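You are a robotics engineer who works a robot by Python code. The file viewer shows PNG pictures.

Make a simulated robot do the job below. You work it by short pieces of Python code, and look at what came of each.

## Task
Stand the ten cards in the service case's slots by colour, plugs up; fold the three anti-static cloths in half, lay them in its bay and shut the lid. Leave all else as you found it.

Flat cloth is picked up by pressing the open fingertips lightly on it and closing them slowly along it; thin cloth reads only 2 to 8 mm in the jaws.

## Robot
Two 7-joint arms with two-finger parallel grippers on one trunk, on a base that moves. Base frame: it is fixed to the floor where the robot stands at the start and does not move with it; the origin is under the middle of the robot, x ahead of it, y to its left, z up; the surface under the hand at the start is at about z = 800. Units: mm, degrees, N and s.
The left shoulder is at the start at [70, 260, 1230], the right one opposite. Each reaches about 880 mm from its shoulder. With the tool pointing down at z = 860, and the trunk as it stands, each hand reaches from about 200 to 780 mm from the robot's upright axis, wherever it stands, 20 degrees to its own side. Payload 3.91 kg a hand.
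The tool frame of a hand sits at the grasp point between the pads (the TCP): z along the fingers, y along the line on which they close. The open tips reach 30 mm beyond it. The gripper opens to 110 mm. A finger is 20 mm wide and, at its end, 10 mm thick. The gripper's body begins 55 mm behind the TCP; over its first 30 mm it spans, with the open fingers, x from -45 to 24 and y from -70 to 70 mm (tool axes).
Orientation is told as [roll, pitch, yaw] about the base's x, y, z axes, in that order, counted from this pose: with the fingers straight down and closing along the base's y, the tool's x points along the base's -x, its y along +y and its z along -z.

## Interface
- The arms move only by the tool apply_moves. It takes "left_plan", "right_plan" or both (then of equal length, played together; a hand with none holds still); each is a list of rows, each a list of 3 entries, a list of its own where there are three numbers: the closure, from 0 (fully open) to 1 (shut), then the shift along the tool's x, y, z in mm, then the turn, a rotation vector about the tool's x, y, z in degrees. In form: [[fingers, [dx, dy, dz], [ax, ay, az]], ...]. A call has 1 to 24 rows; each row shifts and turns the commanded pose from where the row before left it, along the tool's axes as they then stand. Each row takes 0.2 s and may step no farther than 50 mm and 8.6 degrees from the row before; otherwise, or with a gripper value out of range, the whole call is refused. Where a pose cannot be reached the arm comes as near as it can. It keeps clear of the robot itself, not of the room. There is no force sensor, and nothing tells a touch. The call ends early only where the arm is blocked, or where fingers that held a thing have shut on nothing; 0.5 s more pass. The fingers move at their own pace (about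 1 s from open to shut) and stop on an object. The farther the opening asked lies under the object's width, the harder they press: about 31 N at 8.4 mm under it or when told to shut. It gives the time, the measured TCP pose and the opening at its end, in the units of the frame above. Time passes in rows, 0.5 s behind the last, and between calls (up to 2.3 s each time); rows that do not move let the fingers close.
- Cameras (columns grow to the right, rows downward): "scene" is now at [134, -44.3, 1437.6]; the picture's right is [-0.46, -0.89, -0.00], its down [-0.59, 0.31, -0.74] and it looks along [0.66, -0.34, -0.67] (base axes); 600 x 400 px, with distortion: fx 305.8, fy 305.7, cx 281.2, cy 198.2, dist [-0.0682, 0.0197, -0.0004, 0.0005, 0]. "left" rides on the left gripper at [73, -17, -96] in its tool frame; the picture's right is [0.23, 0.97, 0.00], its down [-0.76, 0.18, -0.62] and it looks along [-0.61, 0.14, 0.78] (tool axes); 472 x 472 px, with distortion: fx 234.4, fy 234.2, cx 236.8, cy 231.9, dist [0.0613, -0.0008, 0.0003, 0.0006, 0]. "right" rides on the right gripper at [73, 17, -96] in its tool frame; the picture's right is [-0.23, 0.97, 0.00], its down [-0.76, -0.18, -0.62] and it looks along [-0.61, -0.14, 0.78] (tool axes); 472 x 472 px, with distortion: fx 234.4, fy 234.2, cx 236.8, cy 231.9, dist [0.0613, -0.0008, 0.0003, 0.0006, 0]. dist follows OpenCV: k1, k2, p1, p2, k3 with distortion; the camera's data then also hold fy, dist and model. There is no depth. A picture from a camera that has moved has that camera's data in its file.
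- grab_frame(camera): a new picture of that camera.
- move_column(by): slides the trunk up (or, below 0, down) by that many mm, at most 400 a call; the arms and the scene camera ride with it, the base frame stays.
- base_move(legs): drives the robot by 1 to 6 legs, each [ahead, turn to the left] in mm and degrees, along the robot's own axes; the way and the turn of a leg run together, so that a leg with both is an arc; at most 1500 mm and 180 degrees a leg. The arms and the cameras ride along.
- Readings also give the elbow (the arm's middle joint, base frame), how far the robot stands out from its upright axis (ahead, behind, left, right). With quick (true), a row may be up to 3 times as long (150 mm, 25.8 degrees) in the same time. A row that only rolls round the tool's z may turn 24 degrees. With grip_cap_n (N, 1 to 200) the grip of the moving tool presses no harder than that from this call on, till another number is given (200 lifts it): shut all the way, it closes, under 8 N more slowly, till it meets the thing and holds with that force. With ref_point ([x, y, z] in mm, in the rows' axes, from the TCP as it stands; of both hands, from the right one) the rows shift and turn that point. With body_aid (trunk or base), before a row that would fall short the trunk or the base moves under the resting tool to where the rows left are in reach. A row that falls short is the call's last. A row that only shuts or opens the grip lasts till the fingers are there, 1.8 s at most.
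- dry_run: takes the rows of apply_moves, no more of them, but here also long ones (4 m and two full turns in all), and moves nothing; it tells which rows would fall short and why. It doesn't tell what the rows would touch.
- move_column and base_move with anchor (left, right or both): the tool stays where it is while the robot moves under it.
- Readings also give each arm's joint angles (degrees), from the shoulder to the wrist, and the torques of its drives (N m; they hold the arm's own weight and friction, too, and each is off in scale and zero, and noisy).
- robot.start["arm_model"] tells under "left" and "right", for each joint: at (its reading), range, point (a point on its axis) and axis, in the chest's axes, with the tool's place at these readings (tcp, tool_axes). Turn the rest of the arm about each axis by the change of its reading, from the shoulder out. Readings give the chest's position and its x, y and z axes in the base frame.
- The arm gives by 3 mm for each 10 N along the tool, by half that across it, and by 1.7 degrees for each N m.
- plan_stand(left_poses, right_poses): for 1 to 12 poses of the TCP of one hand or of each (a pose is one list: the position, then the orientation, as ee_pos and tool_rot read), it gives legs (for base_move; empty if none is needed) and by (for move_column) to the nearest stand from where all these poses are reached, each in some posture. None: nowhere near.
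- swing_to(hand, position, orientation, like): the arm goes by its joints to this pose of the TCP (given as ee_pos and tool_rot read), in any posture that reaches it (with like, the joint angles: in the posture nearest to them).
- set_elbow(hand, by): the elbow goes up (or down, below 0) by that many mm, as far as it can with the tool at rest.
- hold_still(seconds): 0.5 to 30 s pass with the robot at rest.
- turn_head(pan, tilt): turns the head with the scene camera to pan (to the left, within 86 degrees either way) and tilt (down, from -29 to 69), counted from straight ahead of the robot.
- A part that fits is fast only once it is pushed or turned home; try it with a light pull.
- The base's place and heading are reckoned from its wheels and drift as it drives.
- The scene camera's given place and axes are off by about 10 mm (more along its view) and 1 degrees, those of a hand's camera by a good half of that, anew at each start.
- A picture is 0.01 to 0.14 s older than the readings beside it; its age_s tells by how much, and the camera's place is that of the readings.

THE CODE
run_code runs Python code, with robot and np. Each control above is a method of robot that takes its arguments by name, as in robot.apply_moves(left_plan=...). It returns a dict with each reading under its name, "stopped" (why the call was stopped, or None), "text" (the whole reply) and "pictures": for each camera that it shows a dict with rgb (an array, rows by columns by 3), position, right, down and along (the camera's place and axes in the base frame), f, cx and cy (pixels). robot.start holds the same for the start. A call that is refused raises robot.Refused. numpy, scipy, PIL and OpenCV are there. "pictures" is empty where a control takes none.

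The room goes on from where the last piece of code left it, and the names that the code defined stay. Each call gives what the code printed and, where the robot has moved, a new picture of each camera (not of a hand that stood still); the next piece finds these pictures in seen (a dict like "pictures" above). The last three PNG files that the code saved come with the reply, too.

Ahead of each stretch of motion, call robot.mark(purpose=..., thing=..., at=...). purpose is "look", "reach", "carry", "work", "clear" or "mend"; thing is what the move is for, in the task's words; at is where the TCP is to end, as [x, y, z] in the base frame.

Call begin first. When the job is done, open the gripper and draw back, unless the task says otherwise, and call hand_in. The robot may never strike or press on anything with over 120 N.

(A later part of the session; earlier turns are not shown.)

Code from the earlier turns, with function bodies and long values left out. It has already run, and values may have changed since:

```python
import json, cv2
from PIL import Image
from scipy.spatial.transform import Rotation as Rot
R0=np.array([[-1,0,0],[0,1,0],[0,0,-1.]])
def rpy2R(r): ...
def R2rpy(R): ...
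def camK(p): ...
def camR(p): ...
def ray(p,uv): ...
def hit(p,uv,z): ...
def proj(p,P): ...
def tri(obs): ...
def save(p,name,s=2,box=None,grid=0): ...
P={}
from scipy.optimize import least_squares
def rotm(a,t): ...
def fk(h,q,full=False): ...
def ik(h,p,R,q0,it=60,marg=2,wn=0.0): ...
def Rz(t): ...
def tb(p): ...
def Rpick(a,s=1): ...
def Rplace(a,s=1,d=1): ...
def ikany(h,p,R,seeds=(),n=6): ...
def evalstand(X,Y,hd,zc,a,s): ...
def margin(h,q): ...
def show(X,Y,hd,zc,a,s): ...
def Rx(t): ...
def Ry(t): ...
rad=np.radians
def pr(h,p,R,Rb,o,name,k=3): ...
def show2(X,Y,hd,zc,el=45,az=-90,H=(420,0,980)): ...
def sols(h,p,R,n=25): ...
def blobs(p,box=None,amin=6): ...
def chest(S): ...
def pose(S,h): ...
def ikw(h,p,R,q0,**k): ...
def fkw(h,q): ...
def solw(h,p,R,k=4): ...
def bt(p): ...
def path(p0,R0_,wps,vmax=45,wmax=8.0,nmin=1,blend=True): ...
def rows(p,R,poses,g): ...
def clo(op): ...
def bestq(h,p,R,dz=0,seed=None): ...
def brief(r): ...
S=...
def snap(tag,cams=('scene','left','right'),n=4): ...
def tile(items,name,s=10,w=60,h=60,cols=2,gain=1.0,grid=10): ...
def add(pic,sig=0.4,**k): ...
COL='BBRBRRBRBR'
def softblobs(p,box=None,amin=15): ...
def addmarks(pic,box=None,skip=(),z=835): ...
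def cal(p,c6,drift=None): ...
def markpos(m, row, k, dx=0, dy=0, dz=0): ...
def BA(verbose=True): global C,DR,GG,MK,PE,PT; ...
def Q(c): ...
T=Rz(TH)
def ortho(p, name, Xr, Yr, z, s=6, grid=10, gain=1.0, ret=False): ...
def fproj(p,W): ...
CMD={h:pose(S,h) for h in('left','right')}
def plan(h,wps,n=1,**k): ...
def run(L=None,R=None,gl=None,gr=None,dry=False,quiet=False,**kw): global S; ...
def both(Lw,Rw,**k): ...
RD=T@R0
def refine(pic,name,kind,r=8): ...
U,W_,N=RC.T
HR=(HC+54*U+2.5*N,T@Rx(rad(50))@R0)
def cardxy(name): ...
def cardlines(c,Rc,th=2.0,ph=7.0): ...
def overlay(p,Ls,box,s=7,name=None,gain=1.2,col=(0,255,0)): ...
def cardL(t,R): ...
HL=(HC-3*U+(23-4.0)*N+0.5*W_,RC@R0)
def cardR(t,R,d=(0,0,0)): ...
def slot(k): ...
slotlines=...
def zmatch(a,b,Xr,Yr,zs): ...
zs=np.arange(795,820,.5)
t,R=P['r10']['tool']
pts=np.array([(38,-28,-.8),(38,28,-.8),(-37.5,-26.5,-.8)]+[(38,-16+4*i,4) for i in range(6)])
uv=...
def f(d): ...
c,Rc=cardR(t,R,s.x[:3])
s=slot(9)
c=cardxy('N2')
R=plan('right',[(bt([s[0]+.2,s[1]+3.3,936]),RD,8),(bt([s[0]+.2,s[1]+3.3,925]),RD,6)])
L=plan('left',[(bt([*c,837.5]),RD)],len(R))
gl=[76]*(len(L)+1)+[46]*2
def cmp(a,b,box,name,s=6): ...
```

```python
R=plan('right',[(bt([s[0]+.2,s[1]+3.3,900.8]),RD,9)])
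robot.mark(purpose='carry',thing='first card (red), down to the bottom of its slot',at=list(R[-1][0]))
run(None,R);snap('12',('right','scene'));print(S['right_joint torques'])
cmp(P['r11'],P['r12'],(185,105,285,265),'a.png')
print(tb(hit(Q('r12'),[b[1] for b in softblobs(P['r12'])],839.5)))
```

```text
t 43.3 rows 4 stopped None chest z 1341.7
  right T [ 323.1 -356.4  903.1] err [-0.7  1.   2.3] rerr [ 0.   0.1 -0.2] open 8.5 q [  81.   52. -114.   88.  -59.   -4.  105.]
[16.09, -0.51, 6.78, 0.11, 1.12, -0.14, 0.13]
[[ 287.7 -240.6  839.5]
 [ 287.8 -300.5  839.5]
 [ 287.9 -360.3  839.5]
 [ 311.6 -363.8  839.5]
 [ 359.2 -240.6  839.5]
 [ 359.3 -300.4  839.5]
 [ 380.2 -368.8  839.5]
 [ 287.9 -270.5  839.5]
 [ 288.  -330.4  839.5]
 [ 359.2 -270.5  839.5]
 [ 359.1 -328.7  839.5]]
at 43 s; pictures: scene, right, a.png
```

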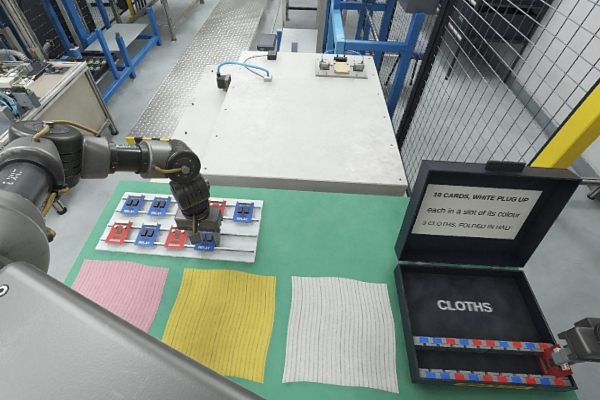

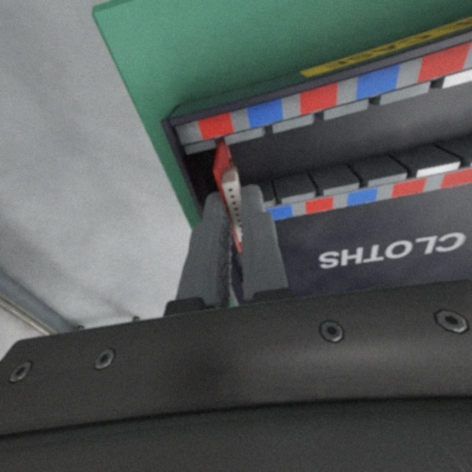

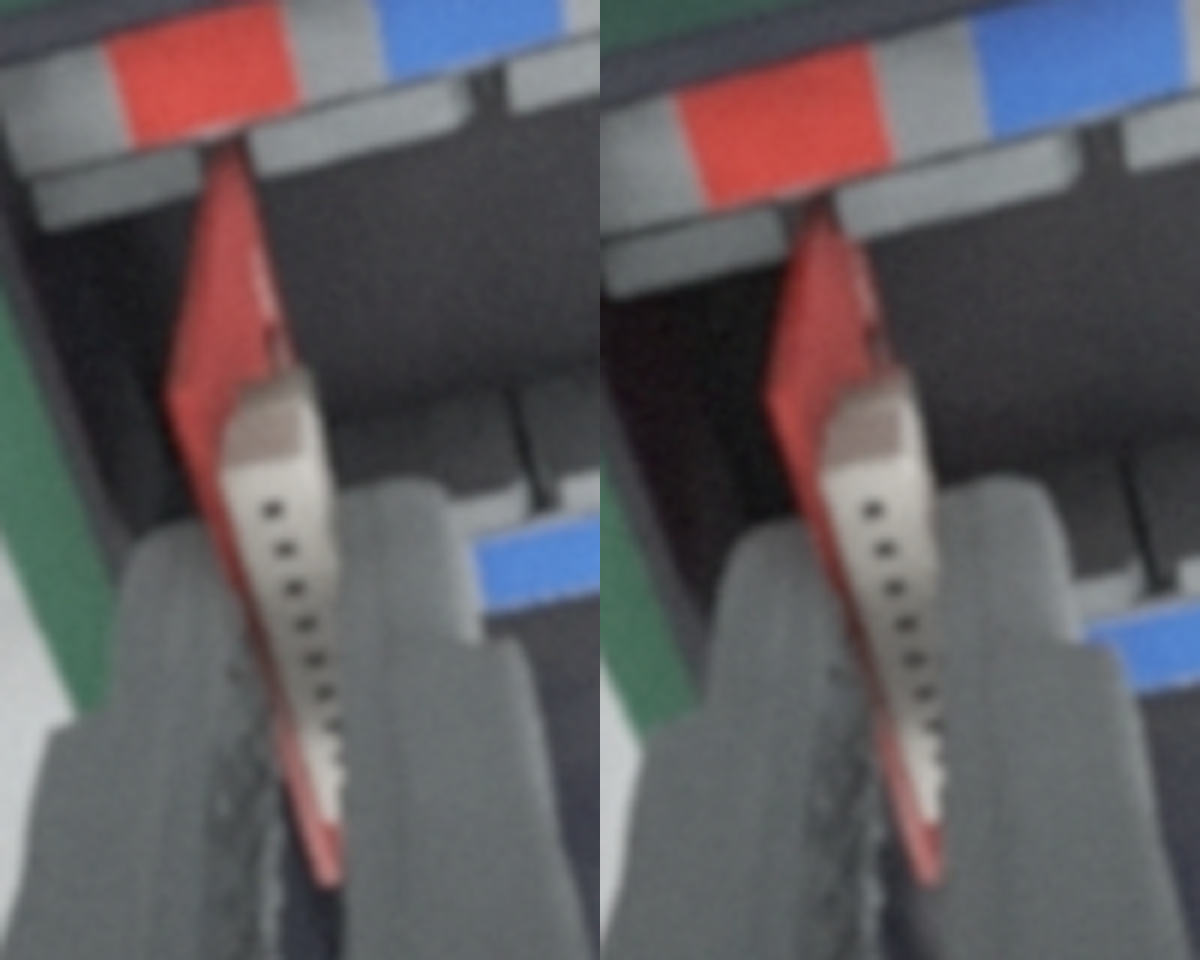

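```python
from scipy.ndimage import map_coordinates
def chroma(p,col):
    im=p['rgb'].astype(float)
    return (im[...,0]-im[...,1] if col=='R' else im[...,2]-im[...,1])/(im.sum(2)/3+20)
def fitcardL(pic,col,c,Rc,fixn=False):
    q=Q(pic);ch=chroma(P[pic],col)
    E=[((-38,w,0),(-1,0,0)) for w in np.linspace(-22,22,9)]+[((u,s*28,0),(0,s,0)) for s in(-1,1) for u in list(np.linspace(-33,-18,5))+list(np.linspace(22,35,4))]+[((38,w,0),(1,0,0)) for w in(-25.5,-24.5,24.5,25.5)]
    X=np.array([e[0] for e in E],float);Nn=np.array([e[1] for e in E],float);d=np.zeros(3)
    for it,rg in enumerate((9,4,3)):
        uv=proj(q,c+(X+d)@Rc.T)
        tg=proj(q,c+(X+d+np.cross([0,0,1],Nn))@Rc.T)-uv;nn=np.c_[tg[:,1],-tg[:,0]];nn/=np.linalg.norm(nn,axis=1,keepdims=True)
        nn*=np.sign(((proj(q,c+(X+d+Nn)@Rc.T)-uv)*nn).sum(1))[:,None]
        ts=np.arange(-rg,rg+.01,.1);M=[]
        for a,b in zip(uv,nn):
            v=map_coordinates(ch,[a[1]+ts*b[1],a[0]+ts*b[0]],order=3);g=-np.gradient(np.convolve(np.pad(v,4,'edge'),np.ones(9)/9,'valid'));M.append(a+ts[np.argmax(g)]*b)
        M=np.array(M)
        s=least_squares(lambda x:np.r_[((proj(q,c+(X+x)@Rc.T)-M)*nn).sum(1),x[2]*(20 if fixn else .1)],d,loss='soft_l1',f_scale=.4);d=s.x
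    return d,float(np.median(np.abs(s.fun)))
REFL=fitcardL('l8','R',*cardL(*P['l8']['tool']));print(REFL,fitcardL('l7','R',*cardL(*P['l7']['tool'])),fitcardL('l11','B',*cardL(*P['l11']['tool'])))
print(fitcardL('l6','R',bt([600.5,367.6,814.5]),T),fitcardL('l10','B',bt([600.5,455.6,814.5]),T))
def holes(pic):
    g=cv2.GaussianBlur(P[pic]['rgb'].astype(np.float32).mean(2),(0,0),.6);ref=cv2.GaussianBlur(P['r10']['rgb'].astype(np.float32).mean(2),(0,0),.6)
    f=8;A=cv2.resize(g[168:222,215:248],None,fx=f,fy=f,interpolation=cv2.INTER_CUBIC);B=cv2.resize(ref[177:211,226:237],None,fx=f,fy=f,interpolation=cv2.INTER_CUBIC)
    m=cv2.matchTemplate(A,B,cv2.TM_CCOEFF_NORMED);y,x=np.unravel_index(m.argmax(),m.shape);return np.array([x/f-11,y/f-9]),round(float(m.max()),2)
def tip(pic,col):
    ch=chroma(P[pic],col);out=[]
    for y in(134,138,142):
        r=ch[y,212:236];w=np.clip((r-.15*r.max())/(.7*r.max()),0,1);out.append([(w*np.arange(212,236)).sum()/w.sum(),w.sum()])
    return np.mean(out,0)
print(holes('r11'),holes('r12'),tip('r10','R'),tip('r11','R'))
def release_and_meet(card,col,pic):
    d,e=fitcardL(pic,col,*cardL(*P[pic]['tool']));dd=d-REFL[0];print('in left hand',dd,e)
    assert np.abs(dd).max()<3 and e<.5
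    hl=(HL[0]-dd[0]*U-np.clip(dd[2],-1,1)*.5*N,HL[1])
    pr_=CMD['right'][0];pl=CMD['left'][0]
    robot.mark(purpose='clear',thing='card just stood in its slot',at=list(pr_))
    run(None,None,None,[18],quiet=True)
    L=plan('left',[(pl+[0,0,40],RD,25),(hl[0]-40*U,hl[1]),(hl[0],hl[1],20)])
    R=plan('right',[(pr_+[0,0,30],RD,20),(HR[0]+30*U,HR[1]),(HR[0],HR[1],25)],len(L)-2)
    gr=[18]*4+[36]
    t=run(L,R,None,gr,dry=True);assert 'short' not in t
    robot.mark(purpose='carry',thing=f'{card}, to the right hand',at=list(hl[0]))
    run(L,R,None,gr)
release_and_meet('second card (blue)','B','l11');snap('13')
c,Rc=cardR(*P['r13']['tool'],(-3,.5,0))
overlay(Q('r13'),cardlines(c,Rc,1.8,8),(165,110,320,270),6,'a.png');save(P['s13'],'b.png',6,(400,310,590,400))
```

```text
(array([-0.9,  0.4,  0.6]), 0.2544673134871831) (array([-0.7,  0.1,  0.1]), 0.2866114379973711) (array([0.1, 0.1, 0.2]), 0.15042028639677368)
(array([ 0.1,  0. , -0.3]), 0.18265130877152946) (array([ 0.5, -0. ,  0. ]), 0.10348572283086971)
(array([0. , 0.1]), 1.0) (array([0.1, 0.1]), 0.99) [222.7   9.7] [222.6   9.4]
in left hand [ 1.  -0.3 -0.4] 0.15042028639677368
dry 17 every row is in reach
t 48.4 rows 17 stopped None chest z 1340.9
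  left T [460.6 125.5 961.6] err [ 0.1  0.  -0.5] rerr [ 0.  -0.  -0.3] open 54.8 q [ 65.  36. -94. 116. -37. -26.  79.]
  right T [461.   70.8 986. ] err [ 1.   0.5 -0.6] rerr [-0.2 -0.2  0. ] open 36.6 q [ 70.  22. -92.  90. -45.  18. 135.]
at 48 s; pictures: scene, right, left, a.png, b.png
```

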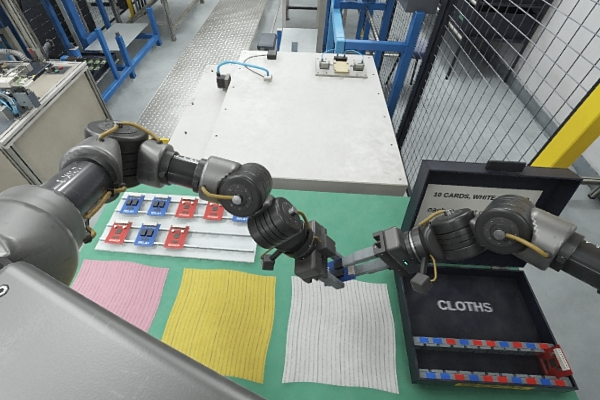

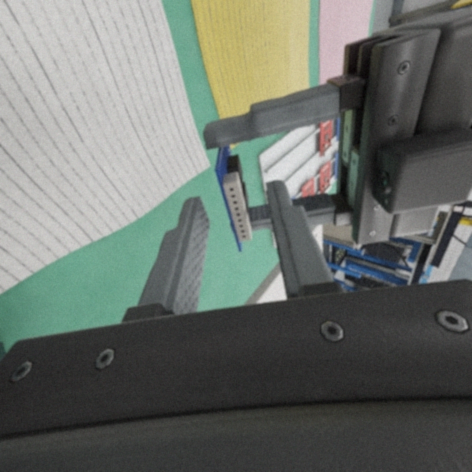

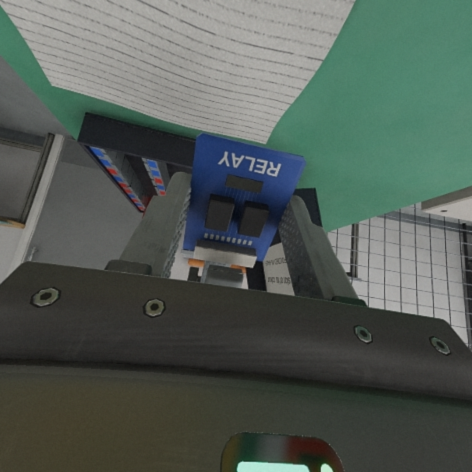

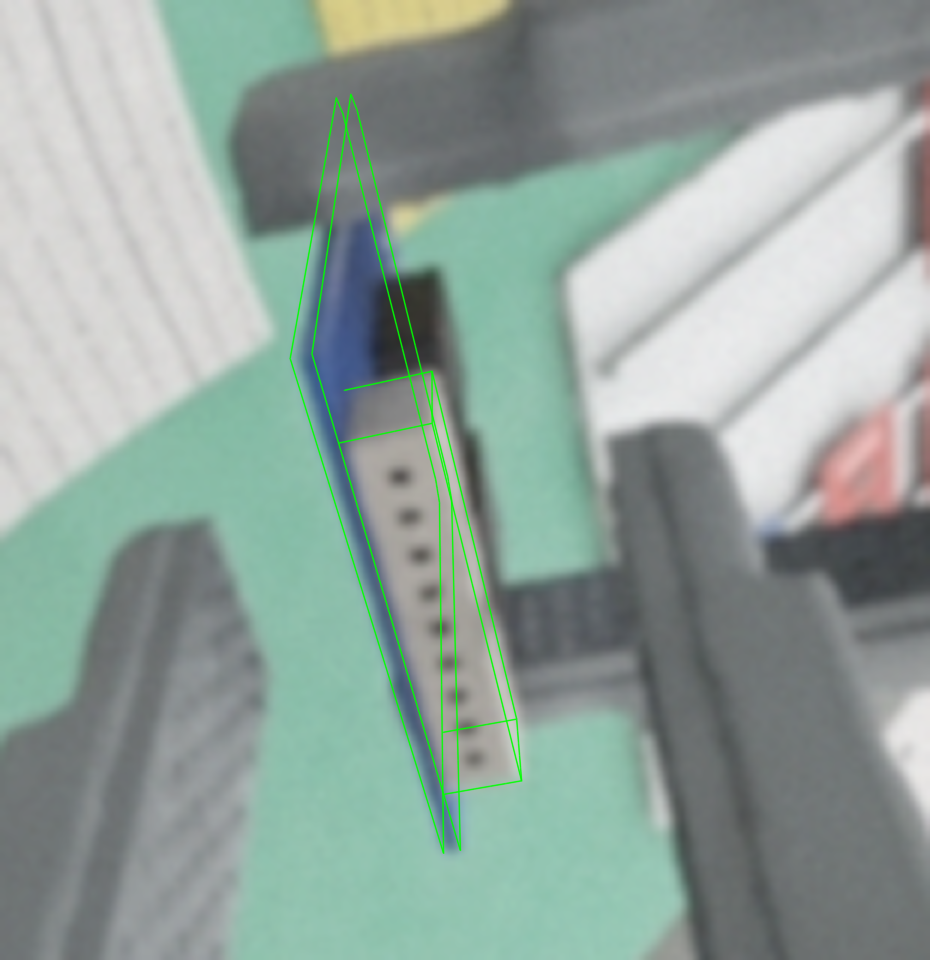

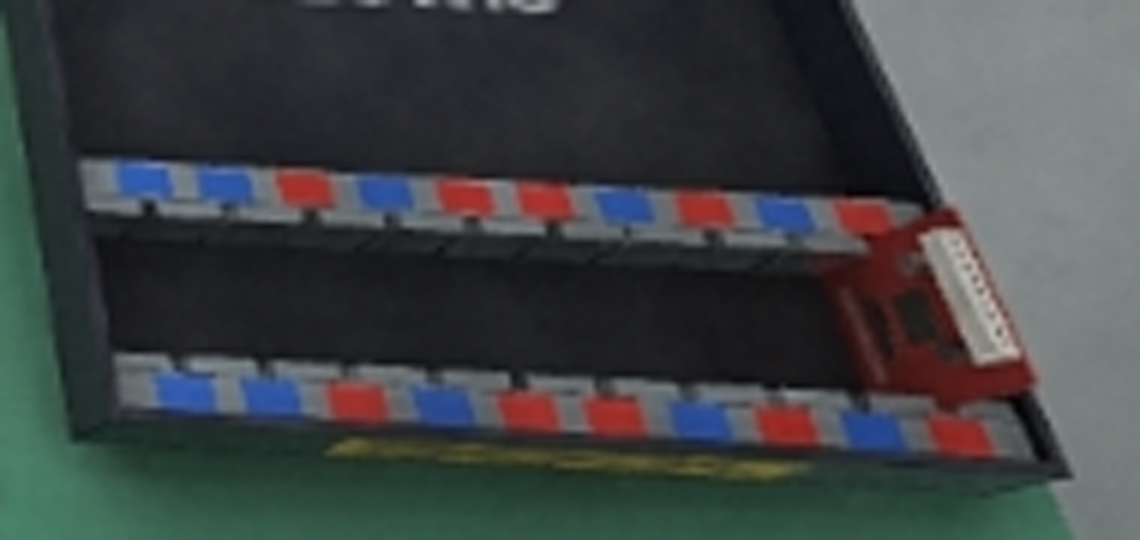

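```python
ORDER=['N1','N2','N3','N4','N5','F2','F1','F3','F4','F5']
NTH='first second third fourth fifth sixth seventh eighth ninth tenth'.split()
def cname(i): return f"{NTH[i]} card ({'red' if COL[9-i]=='R' else 'blue'})"
def take_and_hover(i,Lw=None,gl=None):
    robot.mark(purpose='carry',thing=cname(i)+', taken over by the right hand',at=list(HR[0]))
    run(None,None,None,[0],quiet=True);print('right opening',S['right_opening'])
    assert 7<S['right_opening']<11
    robot.mark(purpose='clear',thing=cname(i)+', left hand lets go',at=list(CMD['left'][0]))
    run(None,None,[76],None,quiet=True)
    s=slot(9-i)
    if Lw is None:Lw=[(bt([*cardxy(ORDER[i+1]),880]),RD)]
    L,R=both([(CMD['left'][0]+25*N-15*U,HL[1])]+Lw,[(HR[0]+20*U,HR[1]),(bt([s[0]+8,s[1]+30,960]),T@Rx(rad(7))@R0),(bt([s[0]+.3,s[1]+3.3,943]),RD,25)])
    t=run(L,R,gl,dry=True);assert 'short' not in t
    robot.mark(purpose='carry',thing=cname(i)+', to its slot',at=list(R[-1][0]))
    run(L,R,gl);snap(f'h{i}')
    return check_hover(i)
def check_hover(i):
    pic=f'rh{i}';col=COL[9-i];k=9-i
    h,sc=holes(pic);tp=tip(pic,col);print('holes shift',h,sc,'tip',tp)
    dm=[]
    for name,ce,ar in softblobs(P[pic]):
        X=tb(hit(Q(pic),[ce],MK[2]))[0];j=int(round((slot(0)[1]-X[1])/MK[4]))
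        if 0<=j<10 and abs(j-k)<=2 and COL[j]==name:
            for row in'fb':
                d=X-tb(markpos(MK,row,j))
                if np.abs(d).max()<2:dm.append(d[:2])
    print('marks off',np.median(dm,0),len(dm))
    t,R=P[pic]['tool'];c,Rc=cardR(t,R,(-3.2,.4,0))
    overlay(Q(pic),cardlines(c,Rc,1.8,8)+slotlines(k),(175,100,295,270),5,'a.png')
    err=tb(t-CMD['right'][0])
    # card's lower edge relative to the told TCP: Y -3.5, X 0 for the reference picture
    dy=(tp[0]-222.7)*0.78;dx=h[1]*0.62
    tgt=slot(k)[:2]+np.median(dm,0)+[-dx*.5,3.5-dy]-.5*err[:2]
    print('target',tgt,'change',tgt-tb(CMD['right'][0])[:2])
    if i<9:
        c=cardxy(ORDER[i+1]);print('next card',fitcardL(f'lh{i}',COL[8-i],bt([c[0]+3,c[1],814.5]),T))
    return tgt,sc,h
tgt,sc,h=take_and_hover(1)
```

```text
right opening 8.5
dry 14 every row is in reach
t 53.1 rows 14 stopped None chest z 1340.4
  left T [596.9 543.2 881.2] err [-0.6 -0.4  1.2] rerr [0.3 0.  0. ] open 75.8 q [ 67.  64. -98.  91. -62. -10. 135.]
  right T [ 324.7 -327.6  942.3] err [ 0.8 -0.2 -0.7] rerr [ 0.2 -0.1  0. ] open 8.5 q [  85.   53. -112.   98.  -65.   -6.  113.]
holes shift [-0.2 -0.5] 0.99 tip [222.8  10.7]
marks off [ 0.1 -0. ] 6
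target [ 323.5 -327.2] change [-0.4  0.2]
next card (array([ 1.2, -0.1, -0.1]), 0.1198566820657824)
at 53 s; pictures: scene, right, left, a.png
```

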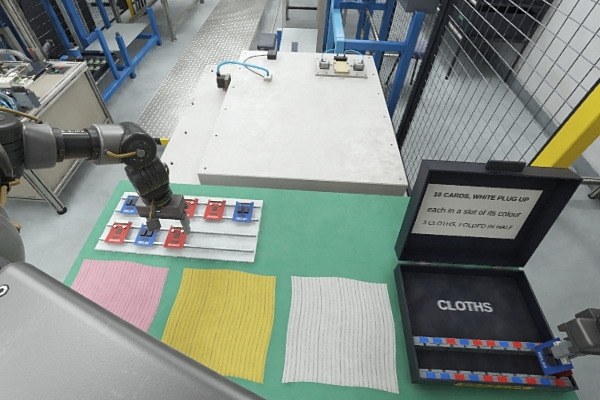

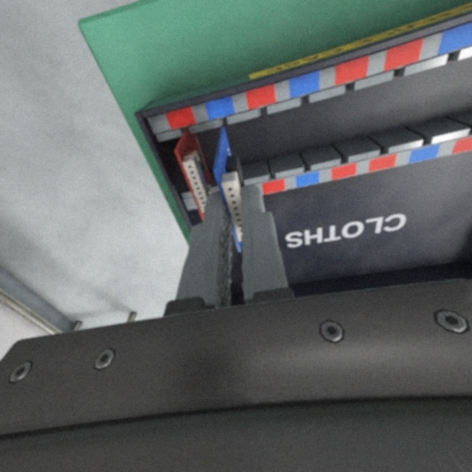

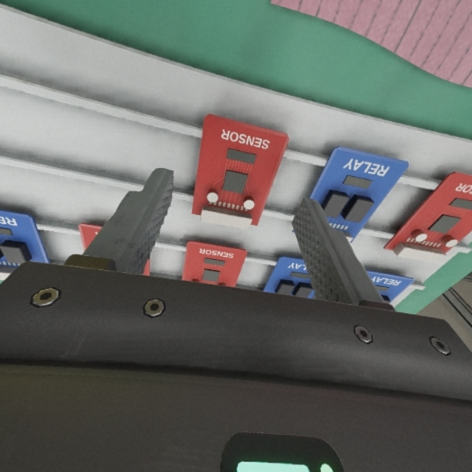

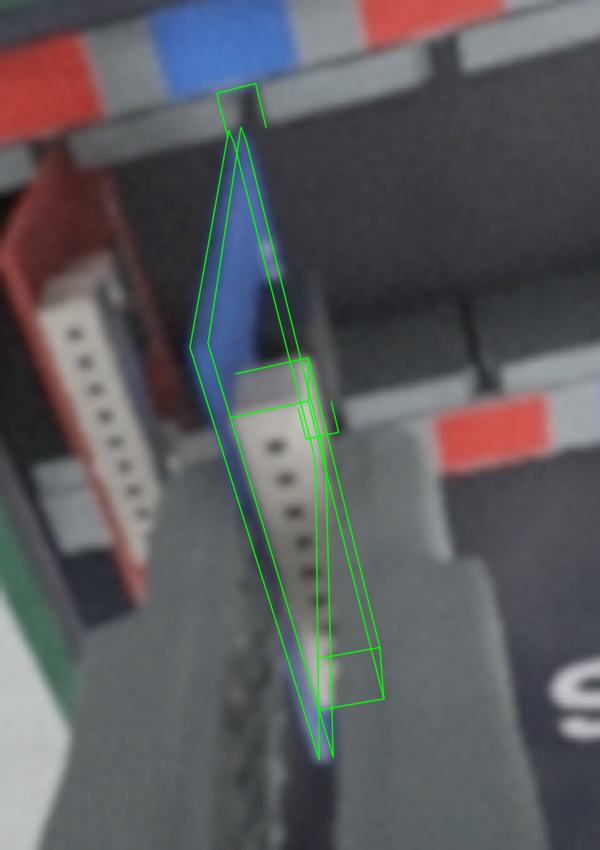

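```python
def insert(i,tgt,Lw=None):
    R=plan('right',[(bt([*tgt,936]),RD,8),(bt([*tgt,926]),RD,7),(bt([*tgt,902]),RD,12)])
    if i<9:
        c=cardxy(ORDER[i+1]);d,e=fitcardL(f'lh{i}',COL[8-i],bt([c[0]+3,c[1],814.5]),T);assert np.abs(d).max()<4 and e<.5
        L=plan('left',[(bt([c[0]+d[0],c[1]+d[1],837.5]),RD)],4);gl=[76]*5+[46]*2
    else:L=Lw;gl=None
    robot.mark(purpose='carry',thing=cname(i)+', into its slot',at=list(R[-1][0]))
    run(L,R,gl);snap(f'i{i}',('left','right'))
    h0,_=holes(f'rh{i}');h1,sc=holes(f'ri{i}');z=S['right_ee_pos'][2];print('slip',h1-h0,sc,'z',z)
    assert np.abs(h1-h0).max()<1 and z<904.8
    if i<9: assert 53<S['left_opening']<57
def cycle(i):
    global tgt,sc,h
    assert sc>.9 and np.abs(h).max()<3 and np.abs(tgt-tb(CMD['right'][0])[:2]).max()<2.5
    insert(i,tgt)
    release_and_meet(cname(i+1),COL[8-i],f'li{i}')
    snap(f'm{i+1}',('right',));hh,s2=holes(f'rm{i+1}');print('at pass',hh,s2)
    assert s2>.8 and np.abs(hh).max()<4.5
    tgt,sc,h=take_and_hover(i+1)
print(holes('r13'),holes('r9'))
cycle(1)
```

```text
(array([1., 0.]), 0.72) (array([0. , 0.4]), 0.71)
t 54.7 rows 7 stopped None chest z 1340.4
  left T [598.4 543.7 838.1] err [-0.3  0.2  0.6] rerr [ 0.3 -0.  -0.1] open 54.8 q [ 62.  61. -98.  84. -56. -10. 132.]
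  right T [ 323.9 -326.6  902.7] err [0.4 0.7 0.7] rerr [ 0.2  0.3 -0.1] open 8.5 q [  80.   51. -112.   93.  -61.   -7.  110.]
slip [0.1 0. ] 0.99 z 902.7
in left hand [ 0.9 -0.5 -0.9] 0.19120162249935396
dry 17 every row is in reach
t 59.4 rows 17 stopped None chest z 1339.7
  left T [459.3 125.4 961.6] err [-1.2 -0.1 -0.8] rerr [0.3 0.  0. ] open 54.8 q [ 66.  36. -95. 117. -37. -26.  80.]
  right T [461.9  71.5 985.7] err [ 1.9  1.3 -0.9] rerr [-0.2 -0.1  0. ] open 36.6 q [ 70.  22. -92.  90. -45.  18. 135.]
at pass [-1.5 -3.1] 0.75
Traceback (most recent call last):
  File "code34", line 22, in <module>
    cycle(1)
    ~~~~~^^^
  File "code34", line 19, in cycle
    assert s2>.8 and np.abs(hh).max()<4.5
           ^^^^^^^^^^^^^^^^^^^^^^^^^^^^^^
AssertionError
at 59 s; pictures: scene, right, left
```

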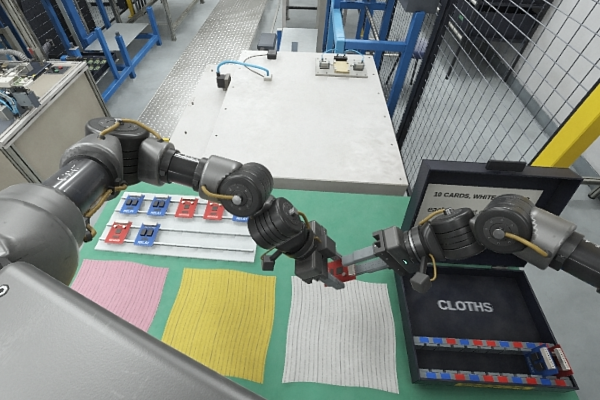

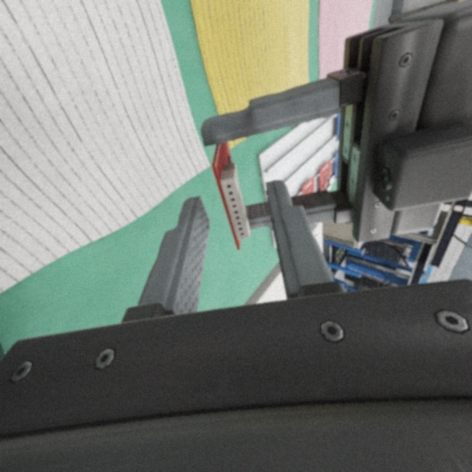

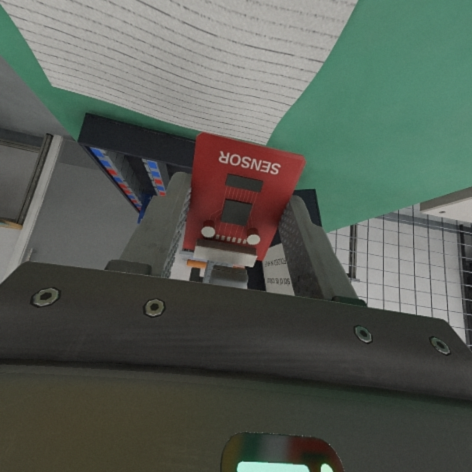

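```python
def sync(*hs):
    for h in hs or('left','right'):CMD[h]=pose(S,h)
def take_and_hover(i,dx=0,Lw=None,gl=None):
    robot.mark(purpose='carry',thing=cname(i)+', taken over by the right hand',at=list(HR[0]))
    run(None,None,None,[0],quiet=True);print('right opening',S['right_opening'])
    assert 7<S['right_opening']<11
    robot.mark(purpose='clear',thing=cname(i)+', left hand lets go',at=list(CMD['left'][0]))
    run(None,None,[76],None,quiet=True);sync()
    s=slot(9-i)
    if Lw is None:Lw=[(bt([*cardxy(ORDER[i+1])+[.8,0],880]),RD)]
    L,R=both([(CMD['left'][0]+25*N-15*U,HL[1])]+Lw,[(HR[0]+20*U,HR[1]),(bt([s[0]+8,s[1]+30,960]),T@Rx(rad(7))@R0),(bt([s[0]-dx,s[1]+3.4,943]),RD,25)])
    t=run(L,R,gl,dry=True);assert 'short' not in t
    robot.mark(purpose='carry',thing=cname(i)+', to its slot',at=list(R[-1][0]))
    run(L,R,gl);snap(f'h{i}')
    return check_hover(i)
def check_hover(i):
    pic=f'rh{i}';col=COL[9-i];k=9-i
    h,sc=holes(pic);tp=tip(pic,col);print('holes shift',h,sc,'tip',tp)
    dm=[]
    for name,ce,ar in softblobs(P[pic]):
        X=tb(hit(Q(pic),[ce],MK[2]))[0];j=int(round((slot(0)[1]-X[1])/MK[4]))
        if 0<=j<10 and abs(j-k)<=2 and COL[j]==name:
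            for row in'fb':
                d=X-tb(markpos(MK,row,j))
                if np.abs(d).max()<2:dm.append(d[:2])
    print('marks off',np.median(dm,0),len(dm))
    t,R=P[pic]['tool'];dx=h[1]*0.6;c,Rc=cardR(t,R,(-3.2,.4+dx,0))
    overlay(Q(pic),cardlines(c,Rc,1.8,8)+slotlines(k),(175,100,295,270),5,'a.png')
    err=tb(t-CMD['right'][0])
    dy=(tp[0]-222.7)*0.78
    tgt=slot(k)[:2]+np.median(dm,0)+[-dx,3.4-dy]-.8*err[:2]
    print('target',tgt,'change',tgt-tb(CMD['right'][0])[:2])
    if i<9:
        c=cardxy(ORDER[i+1]);print('next card',fitcardL(f'lh{i}',COL[8-i],bt([c[0]+3,c[1],814.5]),T))
    return tgt,sc,h
def release_and_meet(card,col,pic):
    d,e=fitcardL(pic,col,*cardL(*P[pic]['tool']));dd=d-REFL[0];print('in left hand',dd,e)
    assert np.abs(dd).max()<3 and e<.5
    hl=(HL[0]-dd[0]*U+.5*W_-np.clip(dd[2],-1,1)*.5*N,HL[1])
    robot.mark(purpose='clear',thing='card just stood in its slot',at=list(CMD['right'][0]))
    run(None,None,None,[18],quiet=True);sync()
    pr_=CMD['right'][0];pl=CMD['left'][0]
    L=plan('left',[(pl+[0,0,40],RD,25),(hl[0]-40*U,hl[1]),(hl[0],hl[1],20)])
    R=plan('right',[(pr_+[0,0,30],RD,20),(HR[0]+30*U,HR[1]),(HR[0],HR[1],25)],len(L)-2)
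    gr=[18]*4+[36]
    t=run(L,R,None,gr,dry=True);assert 'short' not in t
    robot.mark(purpose='carry',thing=f'{card}, to the right hand',at=list(hl[0]))
    run(L,R,None,gr)
def cycle(i,**k):
    global tgt,sc,h
    assert sc>.85 and np.abs(h).max()<4.5 and np.abs(tgt-tb(CMD['right'][0])[:2]).max()<2.5
    insert(i,tgt)
    release_and_meet(cname(i+1),COL[8-i],f'li{i}')
    snap(f'm{i+1}',('right',));hh,s2=holes(f'rm{i+1}');print('at pass',hh,s2)
    assert s2>.6 and np.abs(hh).max()<4.5
    tgt,sc,h=take_and_hover(i+1,.6*hh[1],**k)
tgt,sc,h=take_and_hover(2,-1.9)
```

```text
right opening 8.5
dry 14 every row is in reach
t 64.3 rows 14 stopped None chest z 1338.0
  left T [598.9 631.2 879.3] err [ 0.6 -0.4 -0.7] rerr [-0.2  0.2 -0.1] open 75.8 q [ 65.  72. -98.  84. -58.  -4. 122.]
  right T [ 324.7 -297.1  942.4] err [-0.9  0.3 -0.6] rerr [ 0.2  0.2 -0.2] open 8.5 q [  85.   52. -110.  102.  -67.   -8.  119.]
holes shift [-1.  -3.5] 0.97 tip [222.1  11.3]
marks off [0.1 0.2] 7
target [ 326.5 -296.9] change [1.  0.4]
next card (array([1.4, 0. , 0.2]), 0.23113557140377744)
at 64 s; pictures: scene, right, left, a.png
```

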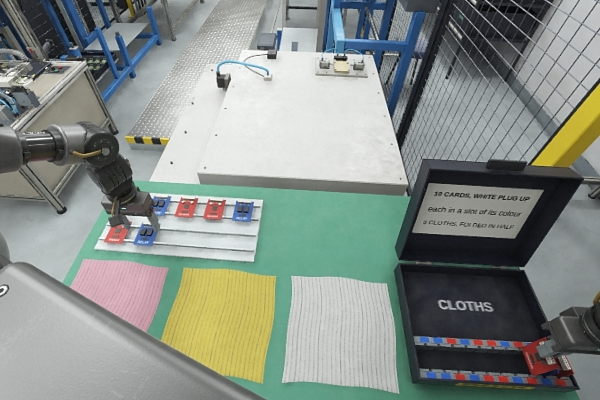

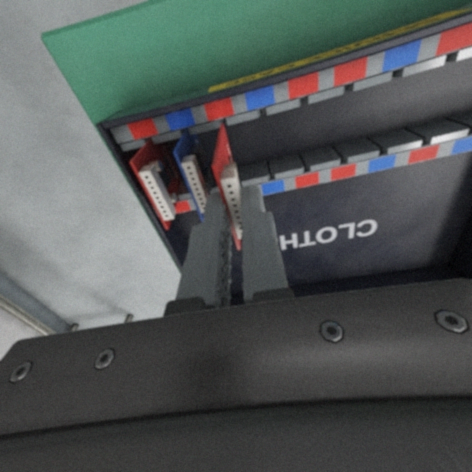

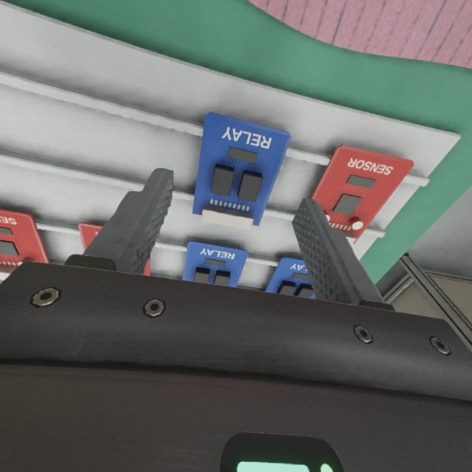

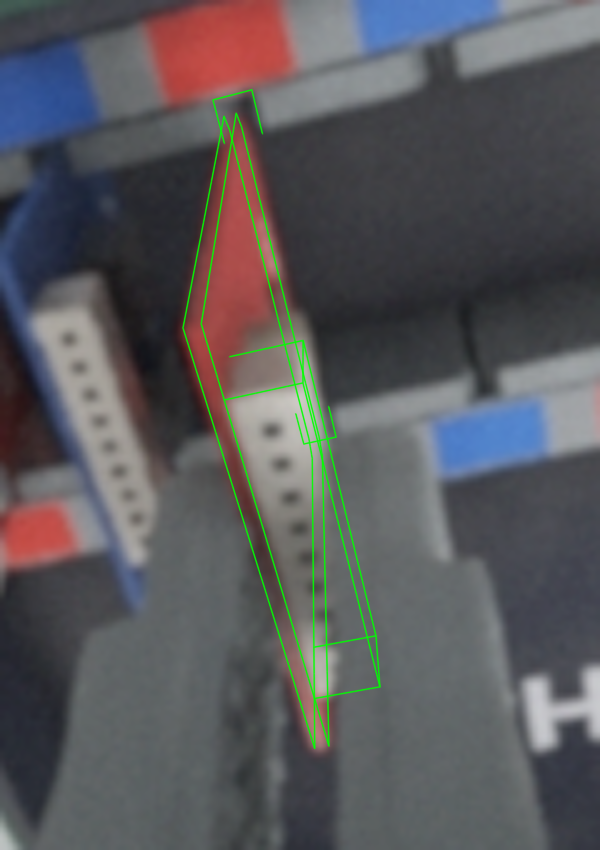

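```python
_ch=check_hover
def check_hover(i):
    tgt,sc,h=_ch(i);tgt=tgt+[0,.28*.78*.6*h[1]];return tgt,sc,h
tgt=tgt+[0,-.46]
cycle(2)
```

```text
t 65.8 rows 7 stopped None chest z 1339.7
  left T [599.  631.3 836.1] err [ 0.1 -0.3 -1.4] rerr [-0.  -0.3 -0.2] open 55.1 q [  61.   68. -101.   78.  -51.   -4.  121.]
  right T [ 325.8 -296.9  902.9] err [-0.8  0.5  0.9] rerr [ 0.2  0.2 -0.3] open 8.5 q [  79.   50. -110.   97.  -62.  -10.  116.]
slip [0. 0.] 0.97 z 902.9
in left hand [ 0.6 -0.4  1. ] 0.19998598894818764
dry 17 every row is in reach
t 70.5 rows 17 stopped None chest z 1340.7
  left T [462.4 124.9 962.7] err [1.4 0.2 0.9] rerr [ 0.   0.2 -0.2] open 54.8 q [ 66.  36. -96. 116. -36. -25.  79.]
  right T [458.8  71.1 986.7] err [-1.2  0.8  0.1] rerr [ 0.1 -0.1 -0.1] open 36.6 q [ 70.  23. -92.  90. -45.  18. 135.]
at pass [4.8 7.1] 0.73
Traceback (most recent call last):
  File "code36", line 6, in <module>
    cycle(2)
    ~~~~~^^^
  File "code35", line 56, in cycle
    assert s2>.6 and np.abs(hh).max()<4.5
           ^^^^^^^^^^^^^^^^^^^^^^^^^^^^^^
AssertionError
at 71 s; pictures: scene, right, left
```

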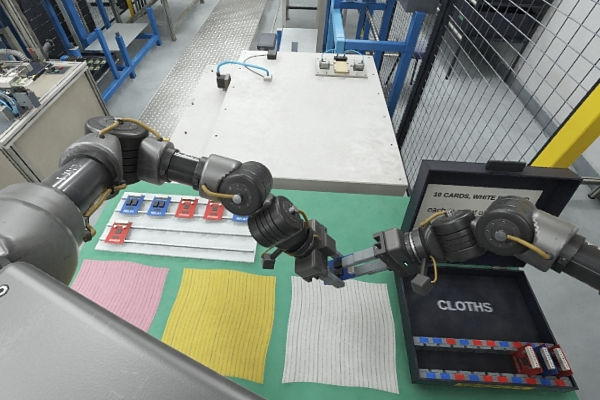

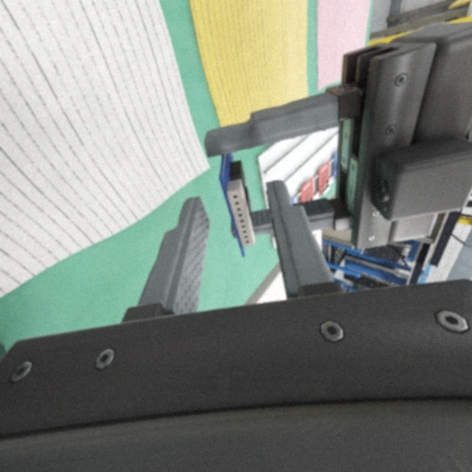

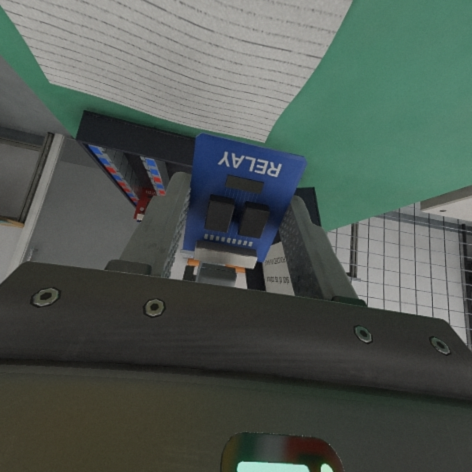

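```python
def take_and_hover(i,Lw=None,gl=None,first=None):
    robot.mark(purpose='carry',thing=cname(i)+', taken over by the right hand',at=list(HR[0]))
    L,R=first;n=max(len(L or []),len(R or []))
    run(L,R,None,[36]*(n+1)+[0]);print('right opening',S['right_opening'])
    assert 7<S['right_opening']<11
    robot.mark(purpose='clear',thing=cname(i)+', left hand lets go',at=list(CMD['left'][0]))
    run(None,None,[76],None,quiet=True);sync()
    snap(f'm{i}',('right',));hh,s2=holes(f'rm{i}');print('after pass',hh,s2);assert s2>.6 and np.abs(hh).max()<6
    dx=.6*hh[1];s=slot(9-i)
    if Lw is None:Lw=[(bt([*cardxy(ORDER[i+1])+[.8,0],880]),RD)]
    L,R=both([(CMD['left'][0]+25*N-15*U,HL[1])]+Lw,[(CMD['right'][0]+20*U,HR[1]),(bt([s[0]+8,s[1]+30,960]),T@Rx(rad(7))@R0),(bt([s[0]-dx,s[1]+3.4,943]),RD,25)])
    t=run(L,R,gl,dry=True);assert 'short' not in t
    robot.mark(purpose='carry',thing=cname(i)+', to its slot',at=list(R[-1][0]))
    run(L,R,gl);snap(f'h{i}')
    return check_hover(i)
def release_and_meet(card,col,pic):
    d,e=fitcardL(pic,col,*cardL(*P[pic]['tool']));dd=d-REFL[0];print('in left hand',dd,e)
    assert np.abs(dd).max()<3 and e<.5
    hl=(HL[0]-dd[0]*U-np.clip(dd[2],-1,1)*.7*N-.3*W_-.5*N,HL[1])
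    robot.mark(purpose='clear',thing='card just stood in its slot',at=list(CMD['right'][0]))
    run(None,None,None,[18],quiet=True);sync()
    pr_=CMD['right'][0];pl=CMD['left'][0]
    L,R=both([(pl+[0,0,40],RD,25),(hl[0]-30*U,hl[1])],[(pr_+[0,0,30],RD,20),(HR[0]+15*U,HR[1])])
    gr=[18]*4+[36]
    t=run(L,R,None,gr,dry=True);assert 'short' not in t
    robot.mark(purpose='carry',thing=f'{card}, to the right hand',at=list(L[-1][0]))
    run(L,R,None,gr,quiet=True);sync()
    return plan('left',[hl],3),plan('right',[HR],3)
def cycle(i,**k):
    global tgt,sc,h
    assert sc>.85 and np.abs(h).max()<4.5 and np.abs(tgt-tb(CMD['right'][0])[:2]).max()<3.5
    insert(i,tgt)
    first=release_and_meet(cname(i+1),COL[8-i],f'li{i}')
    tgt,sc,h=take_and_hover(i+1,first=first,**k)
tgt,sc,h=take_and_hover(3,first=(None,plan('right',[(CMD['right'][0]+4.1*W_+1.3*N,HR[1])],1)))
```

```text
t 71.8 rows 3 stopped None chest z 1340.7
  right T [463.3  71.9 988.1] err [-0.8  0.8  0.5] rerr [ 0.1 -0.1  0. ] open 8.5 q [ 70.  22. -92.  89. -45.  18. 135.]
right opening 8.5
after pass [-0.4 -0.4] 0.88
dry 15 every row is in reach
t 76.1 rows 15 stopped None chest z 1340.2
  left T [595.  720.9 879.3] err [-3.3  1.3 -0.7] rerr [-0.3 -0.   0.4] open 75.8 q [  65.   76. -102.   73.  -53.    4.  111.]
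  right T [ 324.2 -267.7  943.5] err [ 0.3 -0.3  0.5] rerr [0.1 0.3 0.1] open 8.5 q [  84.   50. -109.  106.  -68.  -10.  124.]
holes shift [-0.2  0. ] 0.99 tip [222.6  10.7]
marks off [0.2 0.3] 7
target [ 323.6 -266.8] change [-0.2  0.6]
next card (array([2. , 0. , 0.1]), 0.11174835669996966)
at 76 s; pictures: scene, right, left, a.png
```

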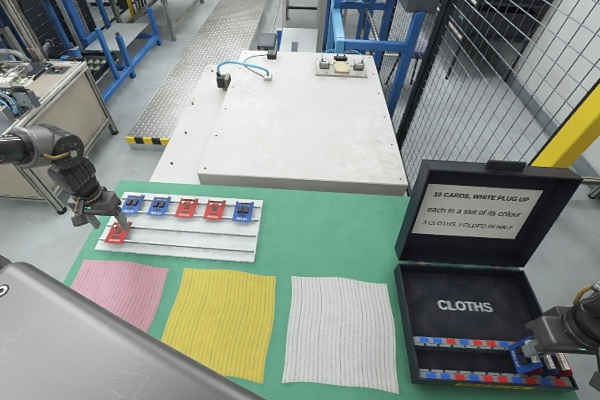

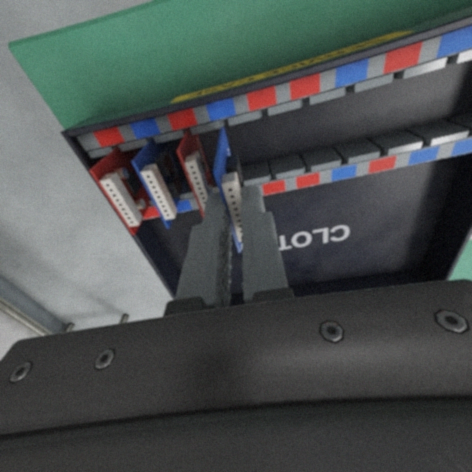

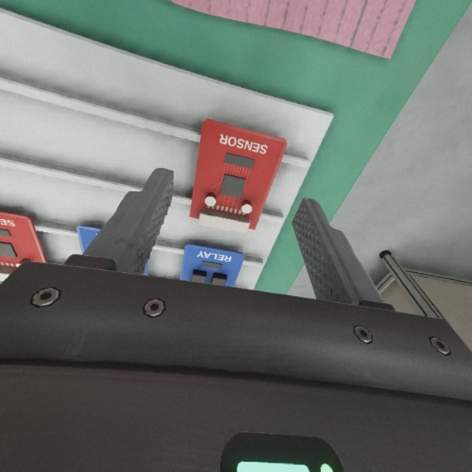

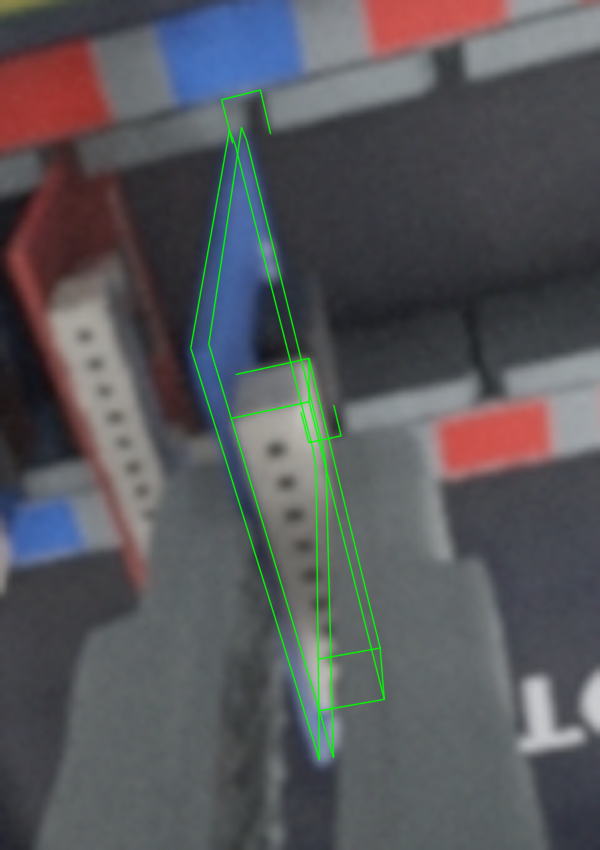

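```python
def sync(*hs,g=.4):
    for h in hs or('left','right'):
        p,R=pose(S,h);p0,R_=CMD[h]
        CMD[h]=(p,Rot.from_rotvec(g*Rot.from_matrix(R@R_.T).as_rotvec()).as_matrix()@R_)
_ins=insert
def insert(i,tgt,Lw=None):
    sync('left',g=.6);_ins(i,tgt,Lw)
cycle(3)
```

```text
t 77.7 rows 7 stopped None chest z 1340.6
  left T [600.1 718.9 837.1] err [ 0.6 -0.7 -0.4] rerr [ 0.3  0.1 -0.1] open 54.8 q [  60.   71. -103.   66.  -48.    6.  110.]
  right T [ 323.9 -267.3  902.9] err [ 0.3 -0.5  0.9] rerr [0.2 0.2 0.1] open 8.5 q [  79.   48. -111.  101.  -63.  -12.  121.]
slip [0.1 0. ] 0.99 z 902.9
in left hand [ 0.6 -0.4  1. ] 0.20083939788202798
dry 16 every row is in reach
t 84.0 rows 5 stopped None chest z 1340.0
  left T [460.2 123.6 960.9] err [-0.  -0.6 -0.5] rerr [ 0.1  0.2 -0.1] open 54.8 q [ 67.  35. -97. 116. -35. -26.  80.]
  right T [460.4  70.3 986.6] err [ 0.4  0.  -0. ] rerr [-0.2  0.1  0.1] open 8.5 q [ 70.  23. -90.  90. -47.  18. 135.]
right opening 8.5
after pass [ 0.  -0.2] 0.88
dry 14 every row is in reach
t 88.1 rows 14 stopped None chest z 1340.0
  left T [702.7 456.  879.5] err [-1.6  0.4 -0.5] rerr [-0.4 -0.   0.3] open 75.8 q [ 72.  44. -98.  61. -66.  -2. 129.]
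  right T [ 323.4 -237.3  943. ] err [-0.4  0.2  0. ] rerr [-0.1 -0.2 -0.1] open 8.5 q [  82.   48. -108.  110.  -70.  -13.  130.]
holes shift [0.2 0.2] 1.0 tip [222.9   9.3]
marks off [0.4 0.6] 7
target [ 324.2 -237.1] change [0.4 0.3]
next card (array([ 0.8, -0.5, -0.4]), 0.10054173779796793)
at 88 s; pictures: scene, right, left, a.png
```

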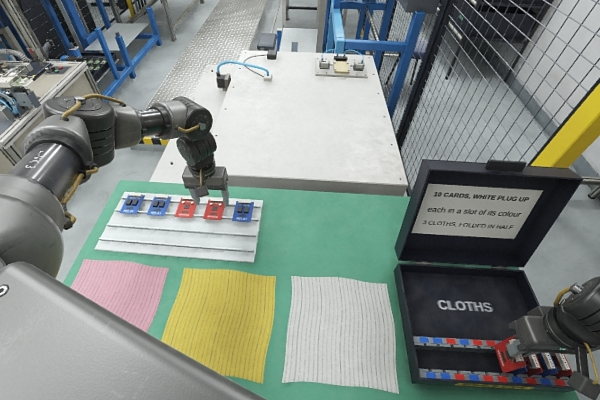

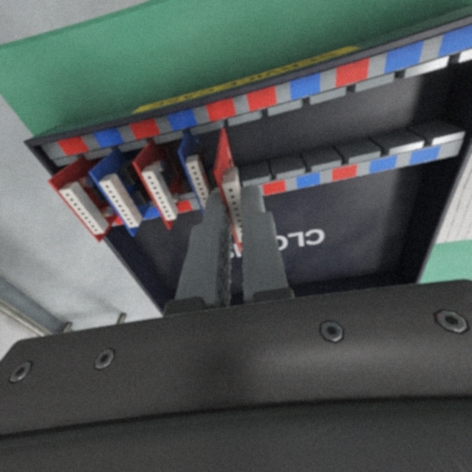

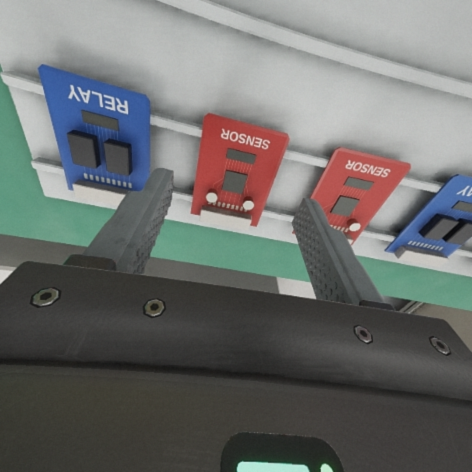

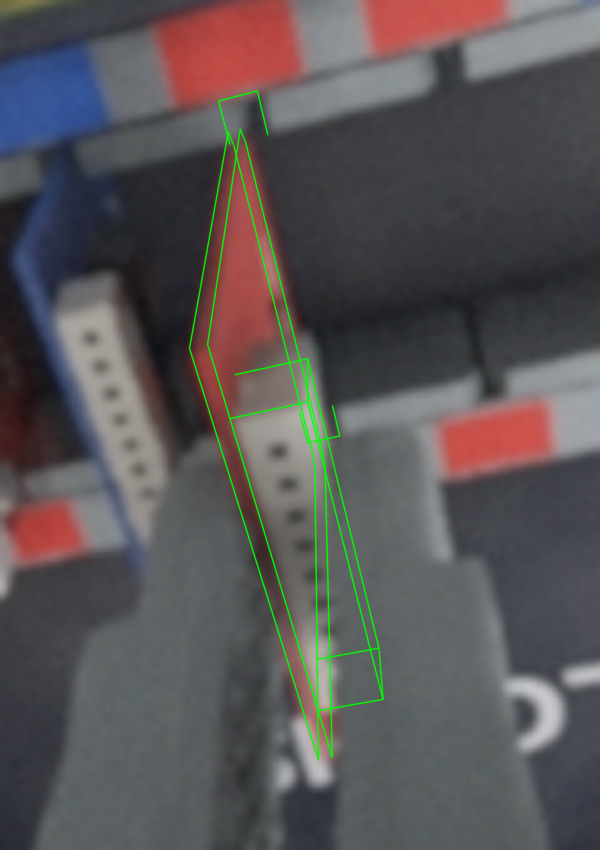

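```python
cycle(4)
```

```text
t 89.7 rows 7 stopped None chest z 1340.4
  left T [704.3 455.4 837.2] err [ 0.   0.3 -0.3] rerr [ 0.2  0.1 -0.2] open 55.1 q [  68.   39. -102.   53.  -60.    1.  126.]
  right T [ 323.3 -237.   903.2] err [-0.9  0.1  1.2] rerr [-0.1  0.1 -0.1] open 8.5 q [  78.   46. -110.  105.  -65.  -15.  127.]
slip [-0.1  0.1] 1.0 z 903.2
in left hand [ 0.9 -0.3  0.1] 0.20400285058080786
dry 15 every row is in reach
t 96.0 rows 5 stopped None chest z 1340.8
  left T [460.6 125.  961.4] err [ 0.4  0.2 -0.2] rerr [-0.  -0.2  0.1] open 54.8 q [ 67.  36. -97. 116. -34. -26.  80.]
  right T [459.7  70.7 986.9] err [-0.3  0.5  0.3] rerr [-0.  -0.1 -0.4] open 8.5 q [ 69.  23. -91.  90. -46.  17. 135.]
right opening 8.5
after pass [0.4 1. ] 0.89
dry 14 every row is in reach
t 100.1 rows 14 stopped None chest z 1340.6
  left T [704.5 368.1 880.9] err [0.2 0.5 0.9] rerr [ 0.1 -0.1 -0.1] open 75.8 q [ 73.  33. -99.  58. -67.  -2. 136.]
  right T [ 323.7 -206.6  942.3] err [ 0.7  0.9 -0.7] rerr [-0.   0.1  0. ] open 8.5 q [  82.   44. -108.  113.  -71.  -14.  136.]
holes shift [0.6 1.4] 0.99 tip [222.7   9. ]
marks off [0.4 0.8] 7
target [ 322.7 -207.4] change [-0.4  0.1]
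next card (array([ 0.1, -0.6, -0.1]), 0.11501423162241795)
at 100 s; pictures: scene, right, left, a.png
```

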